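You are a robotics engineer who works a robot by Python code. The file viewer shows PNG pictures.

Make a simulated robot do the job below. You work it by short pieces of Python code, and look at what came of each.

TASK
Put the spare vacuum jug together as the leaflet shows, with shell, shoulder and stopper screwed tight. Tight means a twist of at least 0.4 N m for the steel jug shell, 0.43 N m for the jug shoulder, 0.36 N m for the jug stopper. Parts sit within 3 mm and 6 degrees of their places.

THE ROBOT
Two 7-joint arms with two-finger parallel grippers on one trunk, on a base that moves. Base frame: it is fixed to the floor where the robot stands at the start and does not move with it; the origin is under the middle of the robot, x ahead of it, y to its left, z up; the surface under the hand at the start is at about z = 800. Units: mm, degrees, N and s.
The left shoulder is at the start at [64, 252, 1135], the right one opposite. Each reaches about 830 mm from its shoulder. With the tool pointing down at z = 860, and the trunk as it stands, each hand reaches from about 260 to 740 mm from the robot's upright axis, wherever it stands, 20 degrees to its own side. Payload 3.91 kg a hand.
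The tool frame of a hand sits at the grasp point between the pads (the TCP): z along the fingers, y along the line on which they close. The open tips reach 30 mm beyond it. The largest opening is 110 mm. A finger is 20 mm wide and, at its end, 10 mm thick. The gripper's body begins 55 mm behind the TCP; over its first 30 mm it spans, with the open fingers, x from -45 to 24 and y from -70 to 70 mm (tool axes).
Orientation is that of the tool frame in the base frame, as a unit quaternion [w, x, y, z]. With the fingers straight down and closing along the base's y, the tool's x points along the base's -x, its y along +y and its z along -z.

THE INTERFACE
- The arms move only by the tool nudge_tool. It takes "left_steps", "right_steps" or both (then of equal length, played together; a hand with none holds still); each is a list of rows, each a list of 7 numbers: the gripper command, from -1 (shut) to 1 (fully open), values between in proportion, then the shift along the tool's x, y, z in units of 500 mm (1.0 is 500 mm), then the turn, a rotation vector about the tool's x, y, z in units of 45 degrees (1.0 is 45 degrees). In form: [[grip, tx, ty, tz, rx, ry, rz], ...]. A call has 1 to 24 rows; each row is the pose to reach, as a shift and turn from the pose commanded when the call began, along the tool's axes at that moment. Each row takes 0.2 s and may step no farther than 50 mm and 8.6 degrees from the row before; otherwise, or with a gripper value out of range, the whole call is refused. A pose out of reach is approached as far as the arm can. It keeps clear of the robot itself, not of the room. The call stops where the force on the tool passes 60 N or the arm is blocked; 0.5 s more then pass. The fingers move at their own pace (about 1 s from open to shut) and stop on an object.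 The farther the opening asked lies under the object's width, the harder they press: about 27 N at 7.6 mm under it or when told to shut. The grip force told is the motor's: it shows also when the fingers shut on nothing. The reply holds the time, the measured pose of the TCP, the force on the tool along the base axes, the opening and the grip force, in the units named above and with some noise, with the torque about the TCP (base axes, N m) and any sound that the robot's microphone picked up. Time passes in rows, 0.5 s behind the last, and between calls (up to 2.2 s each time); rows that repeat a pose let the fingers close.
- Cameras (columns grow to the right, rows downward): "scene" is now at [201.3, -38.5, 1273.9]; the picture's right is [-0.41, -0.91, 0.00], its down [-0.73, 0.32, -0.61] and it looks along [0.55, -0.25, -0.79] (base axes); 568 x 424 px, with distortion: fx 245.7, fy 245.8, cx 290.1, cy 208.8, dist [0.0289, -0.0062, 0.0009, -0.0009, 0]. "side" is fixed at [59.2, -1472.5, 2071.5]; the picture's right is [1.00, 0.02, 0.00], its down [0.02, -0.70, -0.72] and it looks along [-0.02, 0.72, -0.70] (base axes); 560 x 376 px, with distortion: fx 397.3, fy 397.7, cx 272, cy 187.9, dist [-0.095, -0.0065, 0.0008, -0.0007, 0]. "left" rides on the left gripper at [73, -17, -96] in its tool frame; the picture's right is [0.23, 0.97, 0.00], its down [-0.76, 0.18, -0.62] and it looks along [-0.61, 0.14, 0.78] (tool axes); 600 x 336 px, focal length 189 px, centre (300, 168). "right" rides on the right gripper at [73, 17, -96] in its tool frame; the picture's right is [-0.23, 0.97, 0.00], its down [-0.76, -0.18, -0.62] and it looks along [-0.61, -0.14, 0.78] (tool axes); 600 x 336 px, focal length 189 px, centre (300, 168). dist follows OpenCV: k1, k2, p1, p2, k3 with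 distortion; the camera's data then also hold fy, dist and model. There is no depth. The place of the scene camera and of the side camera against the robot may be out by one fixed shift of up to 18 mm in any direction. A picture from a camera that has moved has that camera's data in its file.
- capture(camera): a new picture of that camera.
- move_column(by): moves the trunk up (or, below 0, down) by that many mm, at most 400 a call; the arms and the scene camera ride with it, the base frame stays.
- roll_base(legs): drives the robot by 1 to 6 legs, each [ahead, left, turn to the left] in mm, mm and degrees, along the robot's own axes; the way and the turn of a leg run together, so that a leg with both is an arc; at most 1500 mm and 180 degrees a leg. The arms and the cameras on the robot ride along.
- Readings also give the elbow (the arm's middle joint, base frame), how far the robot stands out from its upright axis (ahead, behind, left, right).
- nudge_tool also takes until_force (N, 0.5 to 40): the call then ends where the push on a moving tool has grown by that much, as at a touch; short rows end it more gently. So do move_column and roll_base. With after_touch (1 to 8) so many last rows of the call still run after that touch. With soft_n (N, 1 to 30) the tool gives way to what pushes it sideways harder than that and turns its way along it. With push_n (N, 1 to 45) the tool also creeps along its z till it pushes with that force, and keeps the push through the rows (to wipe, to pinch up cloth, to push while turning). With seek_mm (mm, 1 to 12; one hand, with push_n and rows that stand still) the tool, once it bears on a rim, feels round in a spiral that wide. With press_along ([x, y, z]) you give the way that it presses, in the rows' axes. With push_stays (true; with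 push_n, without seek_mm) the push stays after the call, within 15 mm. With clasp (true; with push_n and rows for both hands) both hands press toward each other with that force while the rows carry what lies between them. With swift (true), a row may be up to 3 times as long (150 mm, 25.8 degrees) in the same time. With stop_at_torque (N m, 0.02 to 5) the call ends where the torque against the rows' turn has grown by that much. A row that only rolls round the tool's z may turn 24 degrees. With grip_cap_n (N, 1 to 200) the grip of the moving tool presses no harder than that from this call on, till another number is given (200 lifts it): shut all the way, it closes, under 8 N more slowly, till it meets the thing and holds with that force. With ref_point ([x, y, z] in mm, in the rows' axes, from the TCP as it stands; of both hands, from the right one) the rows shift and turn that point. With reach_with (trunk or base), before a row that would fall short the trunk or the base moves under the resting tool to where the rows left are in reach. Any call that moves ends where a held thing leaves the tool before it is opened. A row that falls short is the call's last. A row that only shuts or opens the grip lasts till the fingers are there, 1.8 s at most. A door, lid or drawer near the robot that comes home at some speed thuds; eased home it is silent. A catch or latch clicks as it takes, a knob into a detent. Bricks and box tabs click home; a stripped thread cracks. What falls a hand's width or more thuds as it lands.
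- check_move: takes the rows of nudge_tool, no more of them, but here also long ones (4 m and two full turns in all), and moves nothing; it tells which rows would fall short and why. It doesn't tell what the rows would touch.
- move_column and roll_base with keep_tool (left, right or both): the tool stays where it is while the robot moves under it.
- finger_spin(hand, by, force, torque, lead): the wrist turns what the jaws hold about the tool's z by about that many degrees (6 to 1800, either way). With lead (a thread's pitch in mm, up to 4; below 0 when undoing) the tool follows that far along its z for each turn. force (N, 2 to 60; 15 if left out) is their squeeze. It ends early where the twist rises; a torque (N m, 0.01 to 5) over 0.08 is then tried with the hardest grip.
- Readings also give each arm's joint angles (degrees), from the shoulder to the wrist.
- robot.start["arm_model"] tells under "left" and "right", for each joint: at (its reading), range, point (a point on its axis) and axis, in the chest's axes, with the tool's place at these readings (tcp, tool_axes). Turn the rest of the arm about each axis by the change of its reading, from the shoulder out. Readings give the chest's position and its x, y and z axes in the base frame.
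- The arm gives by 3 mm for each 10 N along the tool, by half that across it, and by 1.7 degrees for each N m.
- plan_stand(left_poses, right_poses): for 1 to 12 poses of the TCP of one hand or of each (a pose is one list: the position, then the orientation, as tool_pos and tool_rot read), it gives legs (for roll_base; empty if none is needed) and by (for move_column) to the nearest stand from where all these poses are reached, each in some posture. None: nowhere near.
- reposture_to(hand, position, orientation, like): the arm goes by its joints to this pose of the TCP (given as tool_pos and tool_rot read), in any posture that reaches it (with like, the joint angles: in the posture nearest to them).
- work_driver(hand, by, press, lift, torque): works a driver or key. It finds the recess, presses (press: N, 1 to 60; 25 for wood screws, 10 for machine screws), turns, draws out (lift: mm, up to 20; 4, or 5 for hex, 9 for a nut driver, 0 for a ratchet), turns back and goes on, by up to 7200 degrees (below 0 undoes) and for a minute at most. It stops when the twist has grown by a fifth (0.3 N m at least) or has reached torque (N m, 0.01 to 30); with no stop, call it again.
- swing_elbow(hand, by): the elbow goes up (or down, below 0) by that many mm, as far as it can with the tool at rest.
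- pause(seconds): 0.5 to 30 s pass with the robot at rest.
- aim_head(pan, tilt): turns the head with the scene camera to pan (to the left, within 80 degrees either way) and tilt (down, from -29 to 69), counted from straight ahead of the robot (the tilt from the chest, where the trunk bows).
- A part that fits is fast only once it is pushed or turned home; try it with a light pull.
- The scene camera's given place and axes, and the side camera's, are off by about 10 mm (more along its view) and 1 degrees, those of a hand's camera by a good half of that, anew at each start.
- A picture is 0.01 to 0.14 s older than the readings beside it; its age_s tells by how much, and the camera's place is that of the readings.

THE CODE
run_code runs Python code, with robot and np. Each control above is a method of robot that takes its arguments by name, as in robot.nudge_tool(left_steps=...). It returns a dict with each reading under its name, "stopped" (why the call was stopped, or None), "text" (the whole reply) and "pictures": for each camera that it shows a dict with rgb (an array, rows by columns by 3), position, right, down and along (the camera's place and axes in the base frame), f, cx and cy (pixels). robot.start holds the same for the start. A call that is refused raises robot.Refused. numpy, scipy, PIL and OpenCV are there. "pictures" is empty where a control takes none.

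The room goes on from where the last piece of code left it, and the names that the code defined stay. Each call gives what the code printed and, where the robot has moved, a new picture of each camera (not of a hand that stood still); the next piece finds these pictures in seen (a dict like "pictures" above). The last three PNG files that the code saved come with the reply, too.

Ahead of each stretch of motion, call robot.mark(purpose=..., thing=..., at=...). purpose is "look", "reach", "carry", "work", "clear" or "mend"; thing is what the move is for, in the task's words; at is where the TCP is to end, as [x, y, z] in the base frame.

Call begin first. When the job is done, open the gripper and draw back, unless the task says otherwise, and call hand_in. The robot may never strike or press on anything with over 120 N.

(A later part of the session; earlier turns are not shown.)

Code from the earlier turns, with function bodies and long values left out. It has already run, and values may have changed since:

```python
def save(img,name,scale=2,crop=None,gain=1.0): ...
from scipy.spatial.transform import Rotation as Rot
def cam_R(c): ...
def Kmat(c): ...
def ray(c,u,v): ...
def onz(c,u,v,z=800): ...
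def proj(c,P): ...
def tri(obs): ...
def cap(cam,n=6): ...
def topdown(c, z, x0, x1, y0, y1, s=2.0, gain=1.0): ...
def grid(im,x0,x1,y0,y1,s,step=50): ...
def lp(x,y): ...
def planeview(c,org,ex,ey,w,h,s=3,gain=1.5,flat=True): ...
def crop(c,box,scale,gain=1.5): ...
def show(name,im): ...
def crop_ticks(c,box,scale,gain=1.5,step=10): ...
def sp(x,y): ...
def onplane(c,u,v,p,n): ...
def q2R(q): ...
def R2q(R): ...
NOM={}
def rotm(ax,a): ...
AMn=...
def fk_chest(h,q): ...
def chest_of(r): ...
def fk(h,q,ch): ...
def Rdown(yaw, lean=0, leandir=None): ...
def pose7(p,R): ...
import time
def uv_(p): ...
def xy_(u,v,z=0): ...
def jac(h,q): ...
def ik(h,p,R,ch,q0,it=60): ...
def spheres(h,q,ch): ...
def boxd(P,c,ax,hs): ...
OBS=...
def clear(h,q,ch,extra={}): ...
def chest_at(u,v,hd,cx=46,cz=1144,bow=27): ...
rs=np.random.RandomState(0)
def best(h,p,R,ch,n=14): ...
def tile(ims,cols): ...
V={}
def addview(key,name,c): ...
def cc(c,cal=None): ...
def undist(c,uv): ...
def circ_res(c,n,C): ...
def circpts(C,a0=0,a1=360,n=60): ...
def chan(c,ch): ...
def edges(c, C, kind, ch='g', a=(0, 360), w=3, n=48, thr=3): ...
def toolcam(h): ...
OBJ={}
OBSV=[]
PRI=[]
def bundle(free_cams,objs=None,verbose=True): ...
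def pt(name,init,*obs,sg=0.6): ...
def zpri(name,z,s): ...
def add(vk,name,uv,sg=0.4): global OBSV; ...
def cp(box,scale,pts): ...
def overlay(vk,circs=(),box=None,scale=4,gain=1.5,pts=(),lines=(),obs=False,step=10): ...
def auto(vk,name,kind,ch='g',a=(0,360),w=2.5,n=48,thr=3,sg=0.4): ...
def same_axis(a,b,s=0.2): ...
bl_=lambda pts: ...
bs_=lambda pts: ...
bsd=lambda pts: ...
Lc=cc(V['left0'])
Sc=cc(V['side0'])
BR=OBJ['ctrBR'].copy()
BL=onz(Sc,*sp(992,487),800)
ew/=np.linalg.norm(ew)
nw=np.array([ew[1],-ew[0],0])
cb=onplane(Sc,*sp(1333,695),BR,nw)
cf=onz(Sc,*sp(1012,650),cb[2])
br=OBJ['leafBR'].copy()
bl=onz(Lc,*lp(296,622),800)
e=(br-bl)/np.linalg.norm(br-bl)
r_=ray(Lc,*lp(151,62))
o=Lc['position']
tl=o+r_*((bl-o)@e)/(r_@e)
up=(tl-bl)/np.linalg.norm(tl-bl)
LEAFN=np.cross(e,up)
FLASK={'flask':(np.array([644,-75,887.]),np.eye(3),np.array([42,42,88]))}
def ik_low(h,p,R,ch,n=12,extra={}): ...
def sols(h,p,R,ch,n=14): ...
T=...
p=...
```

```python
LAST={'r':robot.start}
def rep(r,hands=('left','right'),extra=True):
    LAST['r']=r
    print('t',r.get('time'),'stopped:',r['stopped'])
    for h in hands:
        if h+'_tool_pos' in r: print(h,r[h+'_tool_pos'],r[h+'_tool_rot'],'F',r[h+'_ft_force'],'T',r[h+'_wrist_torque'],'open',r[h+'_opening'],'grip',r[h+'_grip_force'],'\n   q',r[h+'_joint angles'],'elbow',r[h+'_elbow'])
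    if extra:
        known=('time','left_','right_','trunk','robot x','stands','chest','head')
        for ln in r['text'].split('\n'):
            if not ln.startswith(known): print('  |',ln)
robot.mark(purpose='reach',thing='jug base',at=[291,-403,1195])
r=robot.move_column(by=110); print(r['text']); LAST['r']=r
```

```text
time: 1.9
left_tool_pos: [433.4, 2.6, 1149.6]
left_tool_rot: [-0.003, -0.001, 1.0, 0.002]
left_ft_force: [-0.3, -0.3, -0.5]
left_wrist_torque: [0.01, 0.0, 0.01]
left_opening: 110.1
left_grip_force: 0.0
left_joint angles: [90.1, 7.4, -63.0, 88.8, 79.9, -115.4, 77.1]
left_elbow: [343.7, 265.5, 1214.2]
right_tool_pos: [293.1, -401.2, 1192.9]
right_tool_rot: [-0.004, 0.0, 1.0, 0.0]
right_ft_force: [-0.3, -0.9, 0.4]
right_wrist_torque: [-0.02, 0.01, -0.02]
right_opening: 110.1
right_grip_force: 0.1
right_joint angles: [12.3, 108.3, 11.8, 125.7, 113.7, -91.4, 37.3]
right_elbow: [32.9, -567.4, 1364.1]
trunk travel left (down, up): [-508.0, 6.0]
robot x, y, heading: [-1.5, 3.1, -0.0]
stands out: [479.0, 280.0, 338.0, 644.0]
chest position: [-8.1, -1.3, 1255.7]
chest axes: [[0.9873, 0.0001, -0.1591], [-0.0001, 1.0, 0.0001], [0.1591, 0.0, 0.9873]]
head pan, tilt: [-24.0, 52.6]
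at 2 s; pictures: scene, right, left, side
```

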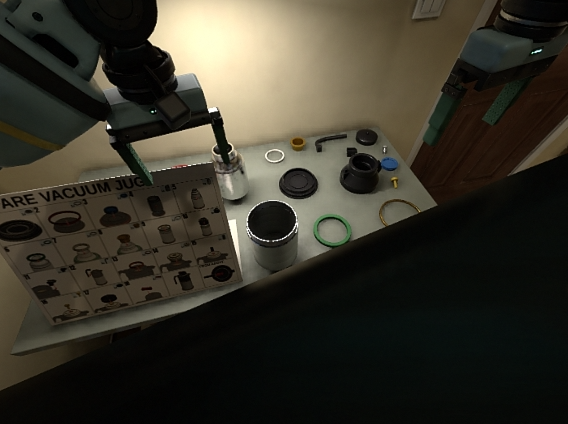

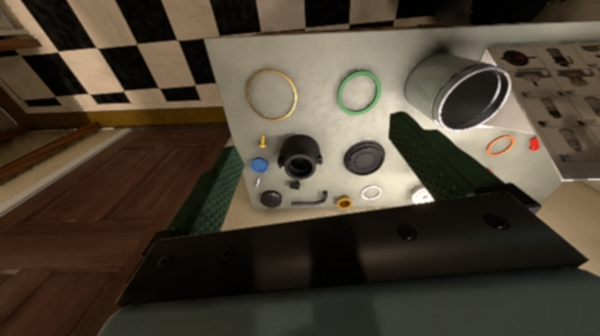

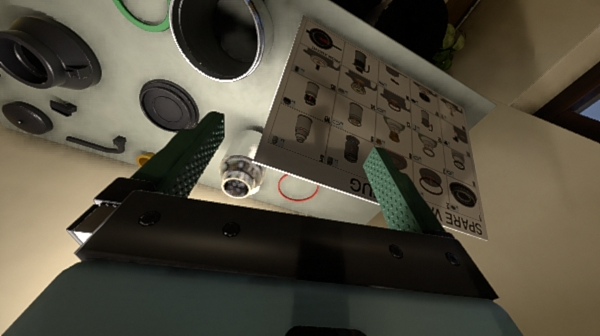

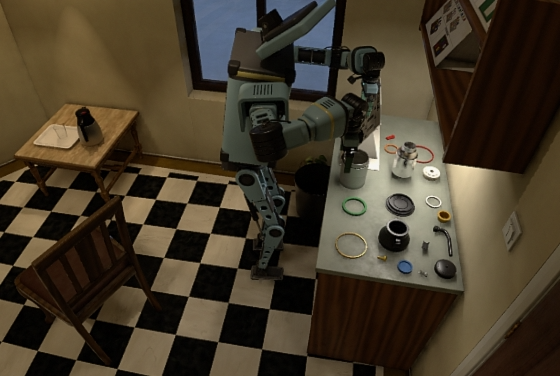

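```python
def grab(tag,cams=('scene','side','left','right'),n=6):
    for k in cams: addview(k+tag,k,cap(k,n))
grab('1')
print(V['scene1']['position'],V['scene1']['along'],V['left1']['position'],V['right1']['position'])
show('a.png',overlay('left1',['shelltop','b_rim','b_fl','s_top','green_m','red','f_top'],(0,0,340,210),5,1.5))
show('b.png',overlay('right1',['shelltop','b_rim','b_fl','s_top','green_m','brass','white','orange'],(235,40,560,215),5,1.4))
show('c.png',overlay('side1',[],(200,0,400,290),4,1.8,step=20))
```

```text
[ 108.5  -38.5 1401.9] [ 0.5539 -0.2468 -0.7952] [ 361.2  -13.6 1245. ] [ 221.3 -386.1 1287.5]
at 2 s; pictures: a.png, b.png, c.png
```

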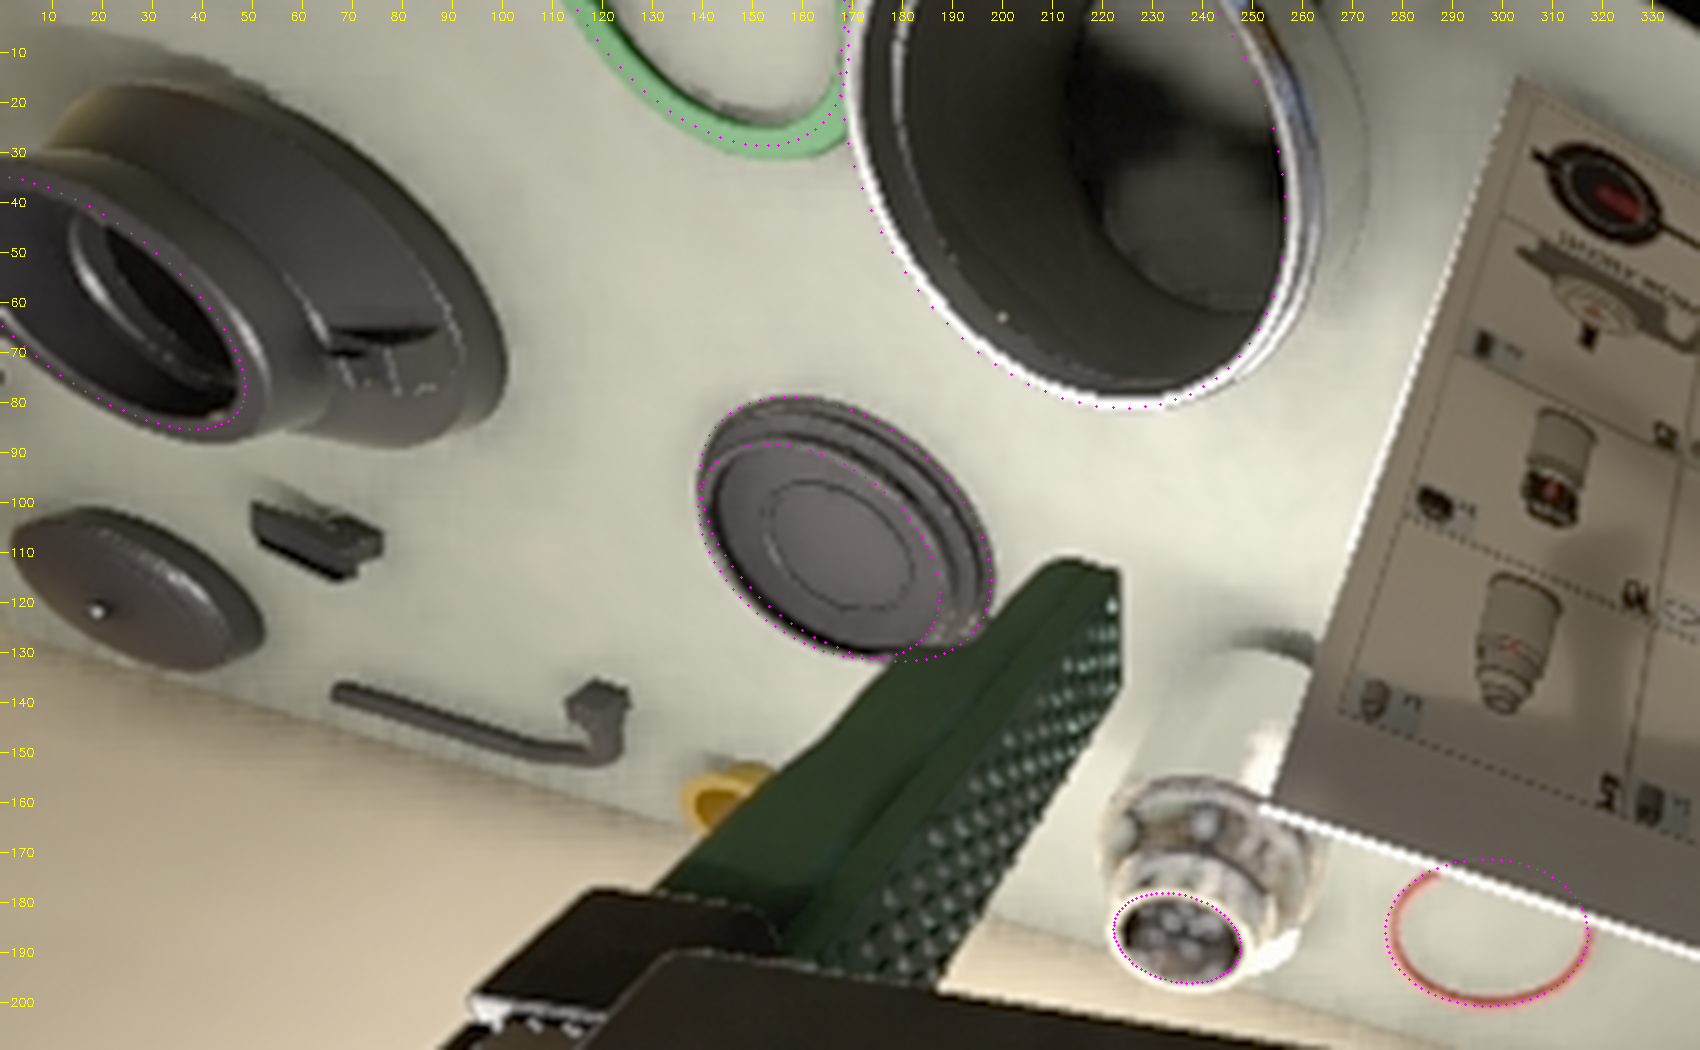

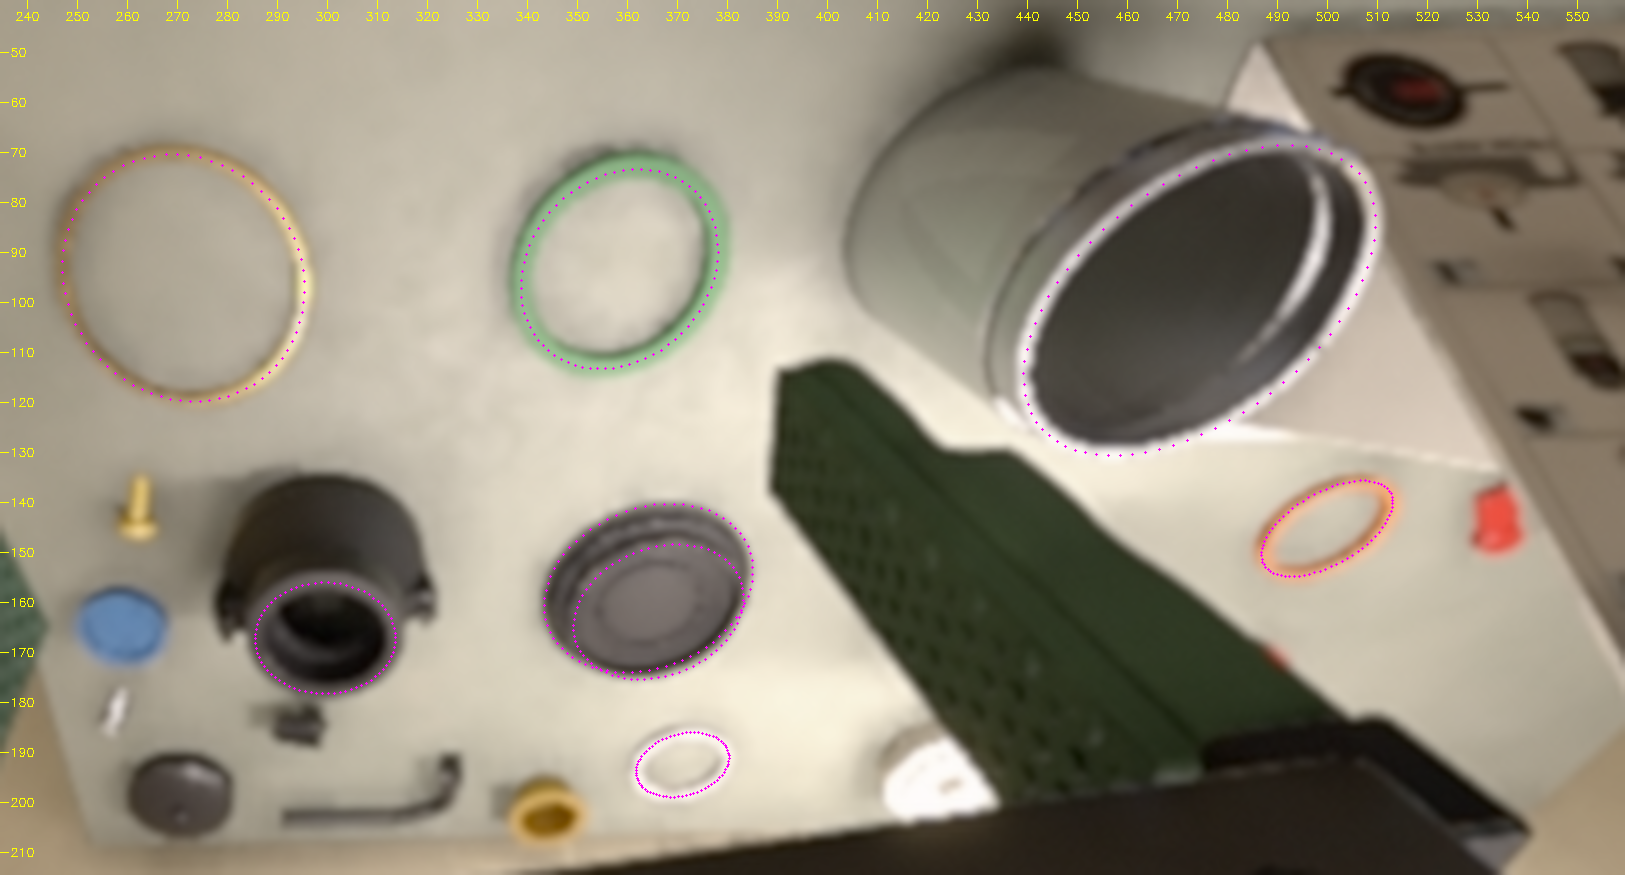

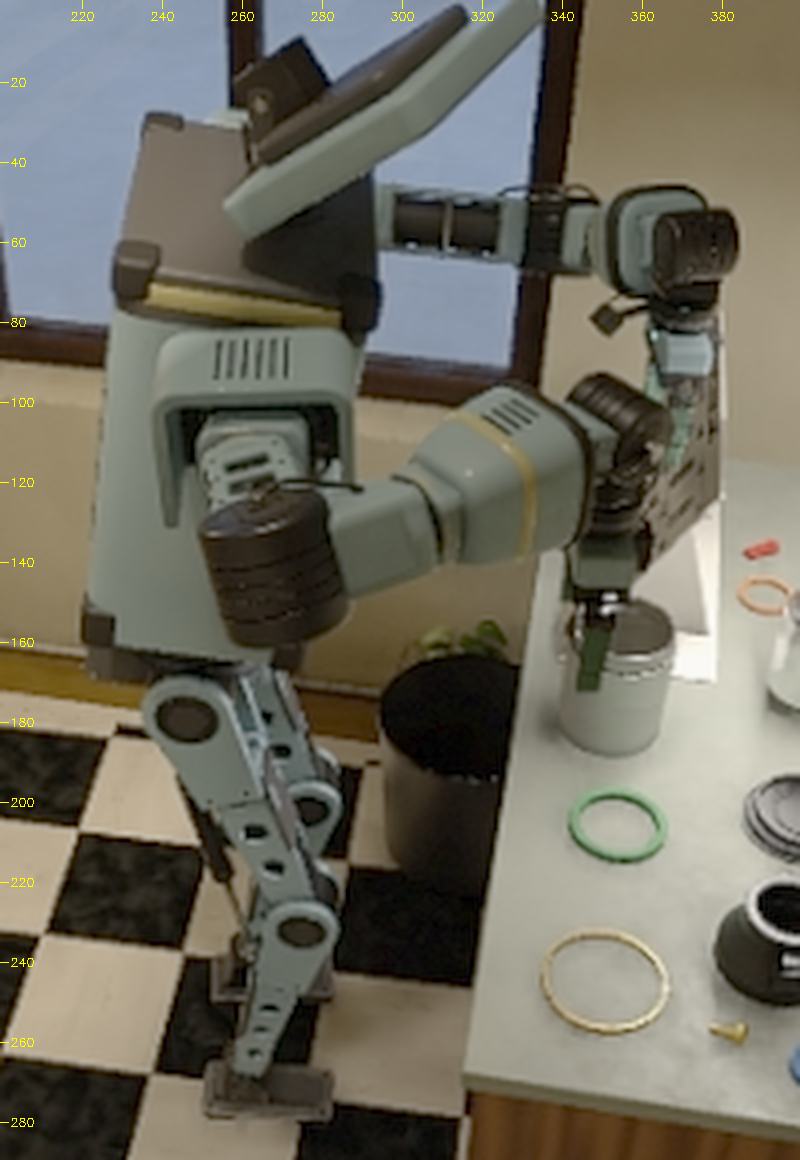

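```python
ps=np.array([np.r_[c['position'],c['along']*1000] for c in [robot.capture(camera='right')['pictures']['right'] for i in range(6)]]);print(ps.std(0))
r=LAST['r']
for h in ['left','right']:
    Rt=q2R(r[h+'_tool_rot']);c=V[h+'1'];print(Rt.T@(c['position']-r[h+'_tool_pos']),(cam_R(c)@Rt).round(4)[2])
for vk in ['scene1','right1','left1']:
    auto(vk,'shelltop','ridge',w=3,thr=8); auto(vk,'green_m','ridge','green',w=2.5,thr=1,sg=.6)
auto('right1','brass','ridge','yel',w=2,thr=2,sg=.5)
for vk in ['left1','left0','scene0','scene1']: auto(vk,'b_seat','valley',w=2,thr=2,sg=.4)
auto('left1','red','ridge','red',w=2.5,thr=3);auto('side0','red','ridge','red',w=2,thr=3)
for vk in ['right1','right0','side0']: auto(vk,'orange','ridge','red',w=2,thr=2,sg=.5)
for vk in ['scene0','scene1','side0']: auto(vk,'white','ridge',w=1.5,thr=3,sg=.5)
OBSV.append(('left1','leafBR',np.array(cp((0,0),5,[(1518,76)])),.6));OBSV.append(('right1','leafBR',np.array(cp((235,40),5,[(1257,42)])),.6))
add('left1','f_top',cp((0,0),5,[(1118,930),(1170,897),(1243,945),(1190,983)]))
bundle(['left','right','scene','side'])
Sc=cc(V['side1'])
for z in (350,400,450): print('bin',z,[uv_(onz(Sc,*cp((200,0),4,[p])[0],z)).round(0) for p in [(381,712),(450,775),(450,658)]])
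print('bin foot',uv_(onz(Sc,*cp((200,0),4,[(460,897)])[0],0)))
print('knee',onplane(Sc,*cp((200,0),4,[(338,930)])[0],np.array([0,-120,0]),np.array([0,1,0])))
SCc=cc(V['scene0'])
for px in [(185,350),(300,317),(340,320),(378,309)]:
    print(px,[(uu,uv_(p:=onplane(SCc,*px,xy_(uu,0,0),nw))[1].round(0),p[2].round(0)) for uu in (-20,0,20)])
```

```text
[2.84217094e-14 5.68434189e-14 0.00000000e+00 0.00000000e+00
 0.00000000e+00 0.00000000e+00]
[ 72.80316036 -15.67413936 -95.0287388 ] [-0.6068  0.1402  0.7824]
[ 72.55449033  15.1        -94.02258204] [-0.6085 -0.1421  0.7808]
left [ 1.67 -0.58  3.26 -0.1  -0.18 -0.35] +- [0.34 0.37 0.47 0.11 0.1  0.11]
right [-9.75 -0.64  6.7   0.27  0.71 -0.12] +- [0.3  0.51 0.41 0.12 0.09 0.08]
scene [-4.39  8.97 -2.59 -0.6  -0.31  0.12] +- [0.98 0.88 1.02 0.1  0.11 0.11]
side [ 3.2  10.14 19.68  0.19  0.1   0.48] +- [6.87 7.02 7.8  0.24 0.24 0.22]
shelltop [ 405.  -116.1  943.    55.1] +- [0.5 0.3 0.5 0.1]
brass [ 353.1 -494.7  804.4   59.4] +- [0.9 0.7 1.  0.3]
leafBR [357.2  -9.  800.2] +- [0.8 1.  1.4]
pinhead [ 477.5 -562.5  814.4] +- [2.5 2.5 3.1]
blue [ 546.3 -598.5  808.7] +- [2.8 2.7 3.3]
basec [ 593.8 -274.2  814.1] +- [1.5 1.  1.5]
ctrBR [ 748.6 -700.9  799.5] +- [4.6 4.9 2. ]
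ctrFR [ 207.4 -596.5  799.1] +- [1.5 2.2 2.2]
green_m [ 393.2 -285.7  808.4   47.2] +- [0.8 0.5 0.9 0.2]
b_rim [ 595.  -273.6  825.6   50.2] +- [1.5 1.1 1.4 0.4]
b_seat [ 595.1 -273.6  813.3   30. ] +- [1.5 1.1 1.5 0.2]
b_fl [ 595.1 -273.6  802.    63.2] +- [1.5 1.1 1.5 0.6]
b_t2 [ 595.1 -273.6  815.6   60.1] +- [1.5 1.1 1.8 0.9]
s_top [ 530.  -464.1  876.7   38.3] +- [1.4 0.8 1.2 0.5]
s_bot [ 530.  -464.1  800.8   58.5] +- [1.4 0.8 1.3 1.4]
white [ 752.4 -252.9  805.2   31.3] +- [1.6 1.  1.3 0.4]
red [777.6  78.4 804.1  62.4] +- [1.8 1.2 1.2 0.5]
orange [638.  120.2 803.5  31. ] +- [1.8 2.2 1.4 0.3]
f_top [646.4 -74.5 974.4  24.1] +- [2.1 0.8 1.6 0.5]
worst [('left1', 'shelltop', 2.2), ('side0', 's_top', 1.7), ('left0', 'shelltop', 1.6), ('left1', 'green_m', 1.6), ('left0', 'leafBR', 1.3)]
bin 350 [array([-222.,  958.]), array([-96., 840.]), array([-132., 1110.])]
bin 400 [array([-214.,  904.]), array([-92., 789.]), array([-127., 1052.])]
bin 450 [array([-207.,  850.]), array([-89., 739.]), array([-123.,  993.])]
bin foot [-64.17407702 906.00193578]
knee [  98.7804819  -120.          424.18596682]
(185, 350) [(-20, np.float64(713.0), np.float64(797.0)), (0, np.float64(745.0), np.float64(701.0)), (20, np.float64(778.0), np.float64(605.0))]
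(300, 317) [(-20, np.float64(516.0), np.float64(822.0)), (0, np.float64(508.0), np.float64(732.0)), (20, np.float64(500.0), np.float64(641.0))]
(340, 320) [(-20, np.float64(425.0), np.float64(711.0)), (0, np.float64(400.0), np.float64(598.0)), (20, np.float64(374.0), np.float64(484.0))]
(378, 309) [(-20, np.float64(344.0), np.float64(726.0)), (0, np.float64(301.0), np.float64(616.0)), (20, np.float64(259.0), np.float64(506.0))]
at 2 s; pictures: none, as the robot has not moved
```

```python
def chest_at(u,v,hd,cx=-7,cz=1256,bow=9.15):
    Rz=rotm([0,0,1],np.radians(-11+hd))
    return xy_(u,v,0)+Rz@np.array([cx,0,cz]),Rz@rotm([0,1,0],np.radians(bow))
def selfmotion(h,p,R,ch,q,step=6,n=25):
    out=[q]
    for sg in (1,-1):
        qq=q.copy();prev=None
        for i in range(n):
            J=jac(h,qq)[2];nv=np.linalg.svd(J)[2][-1]
            if prev is None: nv=nv*sg
            elif nv@prev<0: nv=-nv
            prev=nv; q2,er=ik(h,p,R,ch,qq+nv*step,8)
            if er or np.abs(q2-qq).max()<0.3*step/3: break
            qq=q2;out.append(qq)
    return out
SEED={'right':[np.array(s,float) for s in ([70,50,-30,70,70,-90,20],[20,90,20,110,100,-90,30],[110,30,-80,70,90,-80,10])],'left':[np.array(s,float) for s in ([90,10,-60,90,80,-110,70],[20,90,-20,110,100,-90,30])]}
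def manifold(h,p,R,ch):
    for s in SEED[h]:
        q,er=ik(h,p,R,ch,s,50)
        if er==0: return selfmotion(h,p,R,ch,q,8,20)
    return []
JUG={'jug':(xy_(240,430,925),np.array([nw,ew,[0,0,1]]),np.array([55,55,125]))}
FLASK={'flask':(np.array([646,-75,887.]),np.eye(3),np.array([33,33,88]))}
def bestpose(h,pf,ch,yaws,leans,ex):
    b=(-999,)
    for yaw in yaws:
        for lean in leans:
            R=Rdown(yaw,lean);p=pf(yaw)
            for q in manifold(h,p,R,ch):
                cl=clear(h,q,ch,ex);cl.pop('counter');m=min(cl.values())-lean*0.2
                if m>b[0]: b=(round(m),yaw,lean,q.round(0).astype(int).tolist(),round(fk(h,q,ch)[2][3][2]),min(cl,key=cl.get))
    return b
t0=time.time()
redc=OBJ['red'][:3]
for stand in [(-185,480,20),(-190,560,25),(-200,500,40),(-200,560,45),(-205,500,60)]:
    ch=chest_at(*stand);print(stand,uv_(ch[0]+ch[1]@np.array([20,-252,0])).round(0))
    print('  red',bestpose('right',lambda y:np.r_[redc[:2]+62.4*np.array([np.sin(np.radians(y)),-np.cos(np.radians(y))]),831],ch,[0,30],[0,15,25],FLASK))
    print('  orange',bestpose('right',lambda y:[638,120,831],ch,[30,60],[0,15],JUG))
    print('  lever',bestpose('right',lambda y:[655,215,832],ch,[30,90],[0,20,35],JUG))
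    print('  stopper',bestpose('right',lambda y:[780,-80,845],ch,[20],[0,15],JUG))
print(time.time()-t0)
```

```text
(-185, 480, 20) [-87. 248.]
  red (-999,)
  orange (-999,)
  lever (-999,)
  stopper (-999,)
(-190, 560, 25) [-72. 337.]
  red (9, 0, 15, [86, -5, -145, 24, 125, -47, 43], 1155, 'flask')
  orange (-10, 60, 15, [99, -7, -146, 62, 121, -28, 11], 1228, 'leaflet')
  lever (-34, 90, 35, [81, -12, -128, 26, 151, -36, -64], 1135, 'leaflet')
  stopper (15, 20, 15, [98, 13, -146, 53, 123, -34, 25], 1221, 'jug')
(-200, 500, 40) [-28. 315.]
  red (16, 0, 15, [93, 9, -146, 41, 119, -42, 59], 1191, 'flask')
  orange (2, 30, 0, [87, 4, -119, 46, 102, -60, 41], 1168, 'leaflet')
  lever (-11, 90, 35, [78, 4, -106, 36, 119, -34, -45], 1126, 'leaflet')
  stopper (26, 20, 15, [99, 29, -140, 64, 104, -34, 43], 1231, 'cabinet')
(-200, 560, 45) [-13. 391.]
  red (28, 0, 0, [83, 33, -105, 51, 94, -62, 53], 1161, 'flask')
  orange (29, 60, 0, [100, 17, -139, 74, 109, -44, 23], 1235, 'leaflet')
  lever (28, 90, 35, [85, 25, -117, 67, 106, -21, -23], 1163, 'leaflet')
  stopper (30, 20, 15, [95, 52, -126, 80, 80, -40, 51], 1220, 'jug')
(-205, 500, 60) [ 20. 385.]
  red (28, 0, 0, [73, 50, -88, 61, 84, -66, 61], 1149, 'flask')
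  orange (39, 30, 0, [90, 37, -118, 78, 89, -56, 62], 1195, 'leaflet')
  lever (40, 90, 35, [84, 38, -115, 72, 93, -19, -8], 1168, 'leaflet')
  stopper (36, 20, 15, [91, 69, -120, 87, 72, -44, 60], 1217, 'wall')
3.8728737831115723
at 2 s; pictures: none, as the robot has not moved
```

```python
SEED['left']=[np.array(s,float) for s in ([90,10,-60,90,80,-110,70],[20,90,-20,110,100,-90,30],[100,40,-120,80,100,-50,20])]
for stand in [(-140,480,0),(-140,580,0),(-185,480,-25),(-185,580,-25),(-200,500,-45),(-200,600,-45)]:
    ch=chest_at(*stand);print(stand,uv_(ch[0]+ch[1]@np.array([20,252,0])).round(0))
    print('  red',bestpose('left',lambda y:np.r_[redc[:2]+62.4*np.array([np.sin(np.radians(y)),-np.cos(np.radians(y))]),831],ch,[-90,-50,-10],[0,15],FLASK))
    print('  orange',bestpose('left',lambda y:[638,120,831],ch,[-60,0],[-15,0],JUG))
    print('  lever',bestpose('left',lambda y:[655,215,832],ch,[-60,20],[-15,0],JUG))
    print('  stopper',bestpose('left',lambda y:[780,-80,845],ch,[-20],[0,15],JUG))
for stand in [(-205,560,60),(-205,500,80),(-205,560,80)]:
    ch=chest_at(*stand);print(stand,uv_(ch[0]+ch[1]@np.array([20,-252,0])).round(0))
    print('  red',bestpose('right',lambda y:np.r_[redc[:2]+62.4*np.array([np.sin(np.radians(y)),-np.cos(np.radians(y))]),831],ch,[0,30],[0,15,25],FLASK))
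    print('  orange',bestpose('right',lambda y:[638,120,831],ch,[30,60],[0,15],JUG))
    print('  lever',bestpose('right',lambda y:[655,215,832],ch,[30,90],[0,20,35],JUG))
    print('  stopper',bestpose('right',lambda y:[780,-80,845],ch,[20],[0,15],JUG))
```

```text
(-140, 480, 0) [-127.  732.]
  red (45, -90, 0, [103, 25, -146, 73, 117, -40, -45], 1247, 'leaflet')
  orange (23, 0, -15, [104, 32, -146, 82, 122, -49, 39], 1250, 'leaflet')
  lever (7, -60, -15, [104, 40, -146, 84, 100, -53, -11], 1251, 'leaflet')
  stopper (54, -20, 15, [98, 4, -146, 54, 119, -34, 34], 1223, 'wall')
(-140, 580, 0) [-127.  832.]
  red (52, -90, 0, [102, 12, -146, 72, 119, -40, -35], 1246, 'leaflet')
  orange (34, 0, -15, [104, 20, -146, 82, 126, -46, 49], 1253, 'leaflet')
  lever (19, -60, -15, [105, 28, -146, 87, 102, -52, 2], 1256, 'leaflet')
  stopper (53, -20, 15, [93, -10, -146, 39, 124, -41, 34], 1194, 'leaflet')
(-185, 480, -25) [-67. 703.]
  red (56, -90, 0, [106, 62, -145, 89, 96, -41, -32], 1250, 'leaflet')
  orange (28, 0, -15, [107, 71, -146, 95, 105, -50, 48], 1246, 'leaflet')
  lever (18, 20, 0, [-50, 123, -17, 100, 125, -12, 53], 1319, 'leaflet')
  stopper (54, -20, 15, [95, 47, -126, 77, 81, -42, 56], 1217, 'wall')
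(-185, 580, -25) [-67. 803.]
  red (60, -90, 0, [97, 54, -129, 89, 89, -49, -18], 1225, 'leaflet')
  orange (46, 0, -15, [106, 56, -146, 97, 108, -45, 61], 1252, 'leaflet')
  lever (25, -60, -15, [107, 66, -146, 101, 86, -56, 10], 1248, 'leaflet')
  stopper (54, -20, 15, [95, 32, -127, 69, 85, -44, 61], 1211, 'wall')
(-200, 500, -45) [-13. 669.]
  red (59, -90, 0, [68, 95, -106, 100, 83, -44, -26], 1246, 'cabinet')
  orange (46, 0, -15, [31, 99, -80, 104, 105, -40, 48], 1278, 'cabinet')
  lever (45, 20, -15, [26, 104, -90, 95, 139, -31, 28], 1301, 'leaflet')
  stopper (54, -20, 15, [38, 76, -57, 93, 61, -55, 59], 1170, 'wall')
(-200, 600, -45) [-13. 769.]
  red (64, -90, 0, [50, 85, -79, 102, 75, -53, -12], 1211, 'leaflet')
  orange (49, 0, -15, [-32, 92, -7, 109, 92, -49, 69], 1239, 'leaflet')
  lever (44, 20, -15, [30, 101, -82, 105, 111, -34, 61], 1285, 'leaflet')
  stopper (54, -20, 15, [82, 64, -106, 87, 66, -52, 72], 1194, 'wall')
(-205, 560, 60) [ 20. 445.]
  red (28, 0, 0, [65, 60, -79, 73, 79, -67, 63], 1148, 'flask')
  orange (44, 60, 0, [90, 47, -119, 91, 82, -55, 37], 1200, 'leaflet')
  lever (48, 90, 35, [82, 48, -112, 85, 76, -20, 4], 1170, 'leaflet')
  stopper (35, 20, 15, [85, 78, -114, 93, 68, -43, 57], 1218, 'cabinet')
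(-205, 500, 80) [ 45. 469.]
  red (28, 0, 0, [11, 75, -25, 83, 76, -66, 68], 1153, 'flask')
  orange (52, 30, 0, [80, 70, -107, 99, 76, -56, 74], 1197, 'leaflet')
  lever (60, 90, 35, [71, 69, -102, 94, 58, -19, 23], 1178, 'leaflet')
  stopper (36, 20, 15, [117, 106, -144, 101, 61, -47, 59], 1206, 'wall')
(-205, 560, 80) [ 45. 529.]
  red (28, 0, 0, [-6, 89, -27, 90, 89, -48, 69], 1228, 'flask')
  orange (54, 30, 0, [62, 79, -91, 109, 69, -57, 75], 1196, 'leaflet')
  lever (63, 90, 35, [56, 78, -90, 103, 48, -19, 30], 1184, 'leaflet')
  stopper (33, 20, 15, [105, 114, -135, 104, 61, -43, 55], 1220, 'cabinet')
at 2 s; pictures: none, as the robot has not moved
```

```python
from scipy.spatial.transform import Slerp
from scipy.interpolate import CubicSpline, PchipInterpolator
NOMS={'left':[],'right':[]}
def note_nom(r):
    for h in NOMS:
        if h in r.get('pictures',{}) and h+'_tool_pos' in r:
            c=r['pictures'][h];Rt=q2R(r[h+'_tool_rot']);NOMS[h].append((Rt.T@(c['position']-np.array(r[h+'_tool_pos'])),cam_R(c)@Rt))
note_nom(robot.start)
def tcp(h,c=None):
    c=c or robot.capture(camera=h)['pictures'][h]
    U,_,Vt=np.linalg.svd(cam_R(c).T@NOM[h][1]);R=U@Vt
    return np.array(c['position'])-R@NOM[h][0],R
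def G(op): return float(np.clip(op/55.-1,-1,1))
GRIP={'left':1.0,'right':1.0}
def path(p0,R0,way,vmax=42,wmax=7.5,n=None,ease=True):
    # way: list of (p,R); smooth curve through them, rows spaced by speed limits with soft start and end
    Ps=np.array([p0]+[w[0] for w in way],float);Rs=Rot.from_matrix(np.array([R0]+[w[1] for w in way]))
    seg=[max(np.linalg.norm(Ps[i+1]-Ps[i])/vmax,np.degrees((Rs[i].inv()*Rs[i+1]).magnitude())/wmax,1e-3) for i in range(len(way))]
    s=np.r_[0,np.cumsum(seg)];f=PchipInterpolator(s,Ps);sl=Slerp(s,Rs)
    ss=np.linspace(0,s[-1],300);Pd=f(ss);Rd=sl(ss)
    d=np.maximum(np.linalg.norm(np.diff(Pd,axis=0),axis=1)/vmax,np.degrees((Rd[:-1].inv()*Rd[1:]).magnitude())/wmax)+1e-9
    cum=np.r_[0,np.cumsum(d)];L_=cum[-1]
    if n is None: n=int(np.ceil(L_+(1.3 if ease else 0)))
    w=np.ones(n)
    if ease and n>=4: w[0]=.6;w[-1]=.35;w[-2]=.75
    t=np.interp(np.cumsum(w)/w.sum()*L_,cum,ss);t[-1]=s[-1]
    return [(f(x),sl(x).as_matrix()) for x in t]
def torows(p0,R0,poses,grips):
    return [[float(g)]+(R0.T@(p-p0)/500).tolist()+(np.degrees(Rot.from_matrix(R0.T@R).as_rotvec())/45).tolist() for (p,R),g in zip(poses,grips)]
def handpts(p,R,op=110):
    a=op/2
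    pts=[(x,s*y,30) for x in(-10,10) for s in(-1,1) for y in(a,a+10)]+[(x,y,z) for x in(-45,24) for y in(-70,0,70) for z in(-55,-85)]+[(x,y,z) for x in(60,100) for y in(-40,40) for z in(-80,-120)]
    return p+np.array(pts,float)@R.T
def simulate(h,poses,ch=None,q=None,ex={},op=110,show_=True):
    ch=ch or chest_of(LAST['r']);q=np.array(LAST['r'][h+'_joint angles'] if q is None else q,float);worst={}
    for i,(p,R) in enumerate(poses):
        q,er=ik(h,p,R,ch,q,30);cl=clear(h,q,ch,ex)
        for n_,b in {**OBS,**ex}.items(): cl[n_]=min(cl[n_],min(boxd(P,*b) for P in handpts(p,R,op)))
        for k,v in cl.items():
            if v<worst.get(k,(1e9,))[0]: worst[k]=(round(v),i)
        if er: print('ik short at',i,round(er,1))
    if show_: print('rows',len(poses),'end q',q.round(0),'elbow',fk(h,q,ch)[2][3].round(0),worst)
    return q
def check(h,poses):
    p0,R0=tcp(h);rows=torows(p0,R0,poses,[GRIP[h]]*len(poses))
    print(robot.check_move(**{h+'_steps':rows})['text'])
def run(h,poses,grip=None,start=None,**kw):
    p0,R0=start or tcp(h)
    if grip is None: gs=[GRIP[h]]*len(poses)
    elif np.isscalar(grip): gs=[grip]*len(poses)
    else: gs=list(grip)
    r=robot.nudge_tool(**{h+'_steps':torows(p0,R0,poses,gs)},**kw);GRIP[h]=gs[-1];note_nom(r);rep(r,(h,))
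    p,R=tcp(h);print('   tcp',p.round(1),'err',(p-poses[-1][0]).round(1),np.degrees(Rot.from_matrix(R@poses[-1][1].T).as_rotvec()).round(2))
    return r
SHELL={'shell':(np.array([405,-116,872.]),np.array([nw,ew,[0,0,1]]),np.array([59,59,72]))}
nrm=LEAFN if LEAFN[2]>0 else -LEAFN
Rl=Rdown(-11,55);camp=bl+e*255+up*42+nrm*155
pl=camp-Rl@NOM['left'][0];print(pl,uv_(pl))
c=toolcam('left');c=cc(c);c2=dict(c);c2['position']=pl+Rl@c['position'];c2['right'],c2['down'],c2['along']=cam_R(c)@Rl.T
print(proj(c2,[bl+e*a+up*b for a in (45,208,290,373) for b in (5,73,140)]).round(0).tolist())
p0,R0=tcp('left')
poses=path(p0,R0,[(xy_(60,700,1040),Rdown(-6,25)),(pl,Rl)])
simulate('left',poses,ex=SHELL);check('left',poses)
```

```text
[396.36377885 167.99347769 918.50093379] [ 40.76991794 786.74434722]
[[598.0, 59.0], [516.0, 144.0], [464.0, 198.0], [387.0, -13.0], [346.0, 102.0], [321.0, 171.0], [246.0, -60.0], [239.0, 76.0], [235.0, 154.0], [70.0, -121.0], [113.0, 45.0], [137.0, 136.0]]
rows 9 end q [ 57.  51. -92. 130.  -9. -70.  87.] elbow [ 181.  492. 1096.] {'leaflet': (20, 8), 'cabinet': (184, 0), 'wall': (401, 0), 'counter': (93, 8), 'shell': (93, 3)}
every row is in reach
at 2 s; pictures: scene, side
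```

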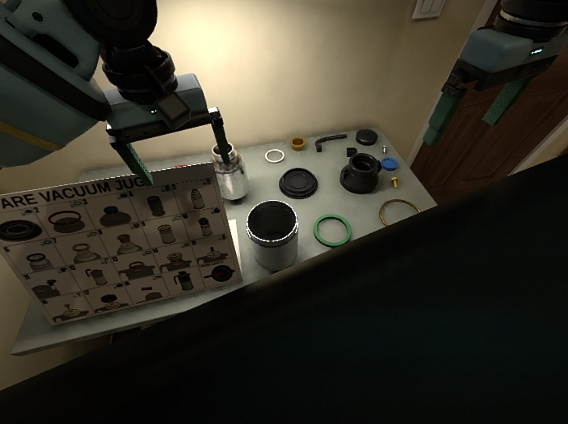

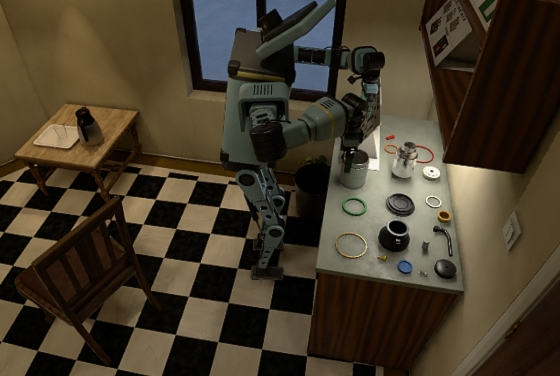

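```python
Rl=Rdown(-11,50)@rotm([0,0,1],np.radians(0));camp=bl+e*285+up*15+nrm*162
pl=camp-Rl@NOM['left'][0];print(pl,uv_(pl))
c2['position']=pl+Rl@c['position'];c2['right'],c2['down'],c2['along']=cam_R(c)@Rl.T
print(proj(c2,[bl+e*a+up*b for a in (45,208,290,373) for b in (5,73,140)]).round(0).tolist())
poses=path(p0,R0,[(xy_(55,690,1030),Rdown(-6,25)),(pl,Rl)],vmax=36,wmax=6.5)
simulate('left',poses,ex=SHELL)
robot.mark(purpose='look',thing='leaflet',at=pl.tolist())
r=run('left',poses)
grab('2',('left','scene'),10)
show('a.png',crop(V['left2'],(0,0,600,230),3,1.8)[::-1,::-1].copy())
```

```text
[371.52399644 142.14521278 888.22290133] [ 21.31866509 756.63128773]
[[562.0, 120.0], [506.0, 184.0], [465.0, 229.0], [393.0, 73.0], [360.0, 153.0], [337.0, 208.0], [287.0, 44.0], [272.0, 135.0], [262.0, 196.0], [161.0, 9.0], [171.0, 114.0], [177.0, 182.0]]
rows 10 end q [ 57.  46. -97. 128.  -7. -74.  89.] elbow [ 197.  469. 1080.] {'leaflet': (21, 9), 'cabinet': (181, 0), 'wall': (399, 0), 'counter': (61, 9), 'shell': (76, 4)}
t 4.3 stopped: None
left [372.4, 138.4, 889.4] [0.424, 0.089, 0.9, -0.043] F [0.1, 0.3, 0.2] T [-0.02, -0.01, -0.01] open 110.1 grip 0.0 
   q [64.0, 44.1, -104.9, 126.9, -6.5, -74.3, 94.5] elbow [216.1, 464.3, 1100.7]
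  | left joints allow a turn about the tool's z of: [300.0, -160.0]
   tcp [372.8 139.1 890.6] err [ 1.3 -3.   2.4] [-0.09 -0.45 -0.22]
at 4 s; pictures: scene, left, side, a.png
```

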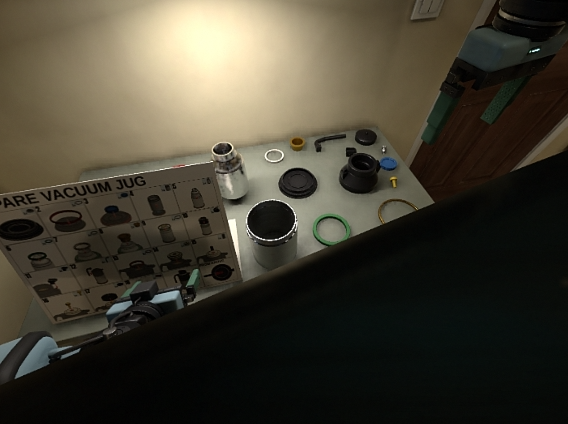

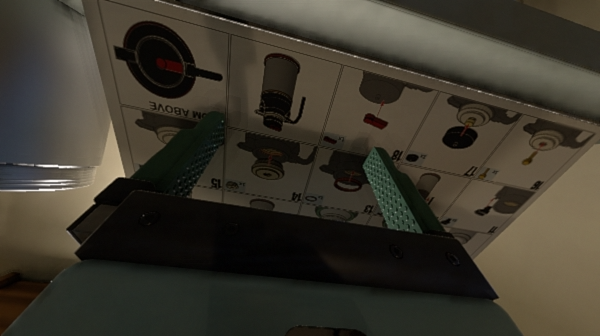

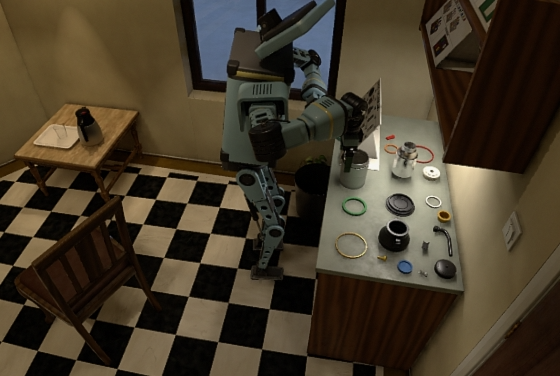

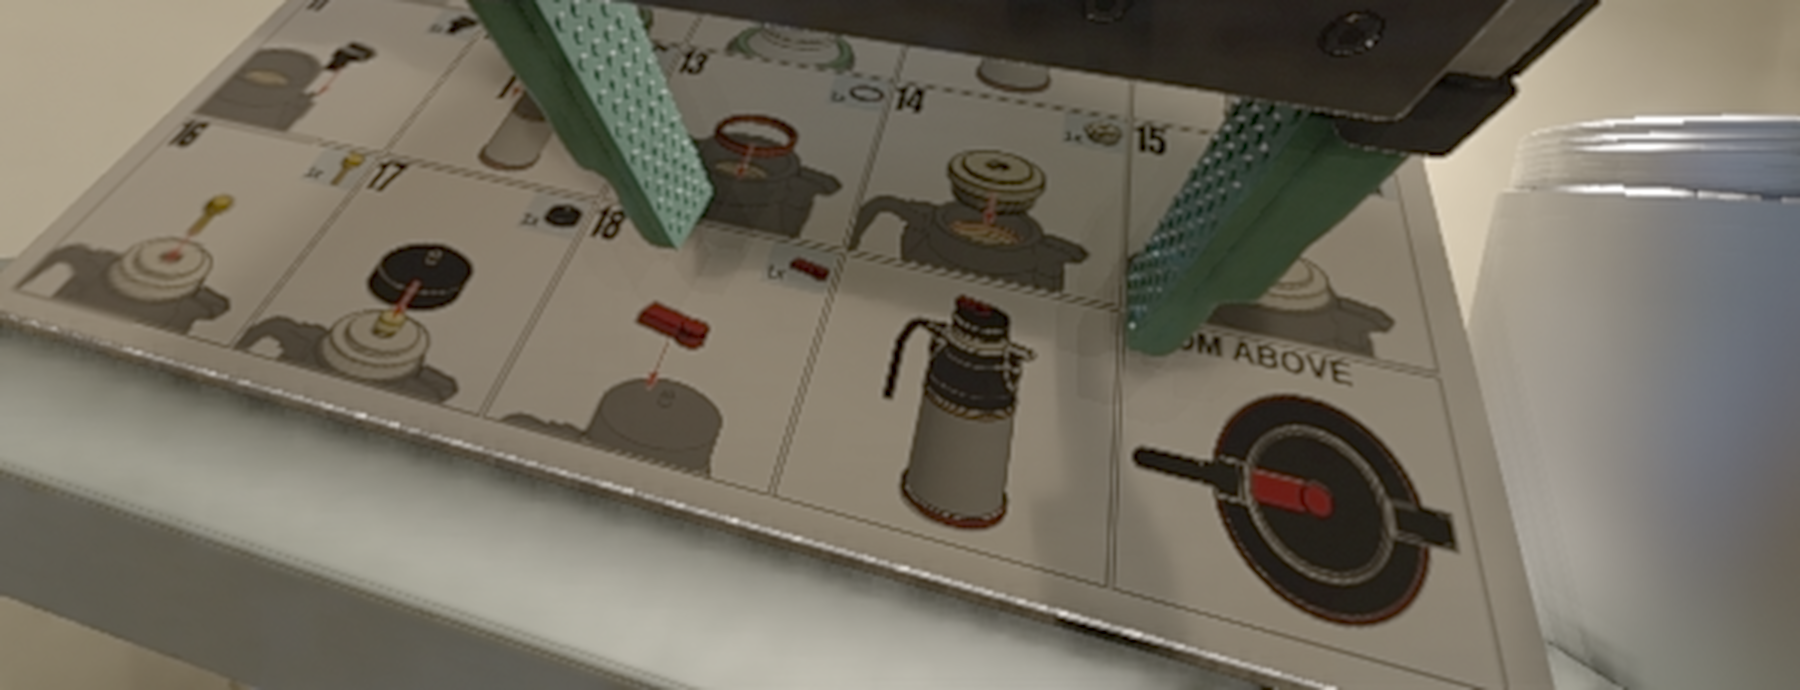

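```python
def leafcrop(vk,a0,a1,b0,b1,s=6,gain=2.0):
    return planeview(cc(V[vk]),bl+e*(a0+10)+up*(b0+10),e,up,a1-a0-20,b1-b0-20,s,gain)
show('a.png',leafcrop('left2',160,425,0,145,6.5,2.3))
show('b.png',leafcrop('left2',0,260,0,145,6.5,2.1))
show('c.png',planeview(cc(V['scene2']),bl,e,up,420,300,3.6,2.0))
print(tcp('left')[0],NOMS['left'][-1][0])
```

```text
[372.84259748 139.13613525 890.64981224] [ 72.13545576 -17.65576454 -95.        ]
at 4 s; pictures: a.png, b.png, c.png
```

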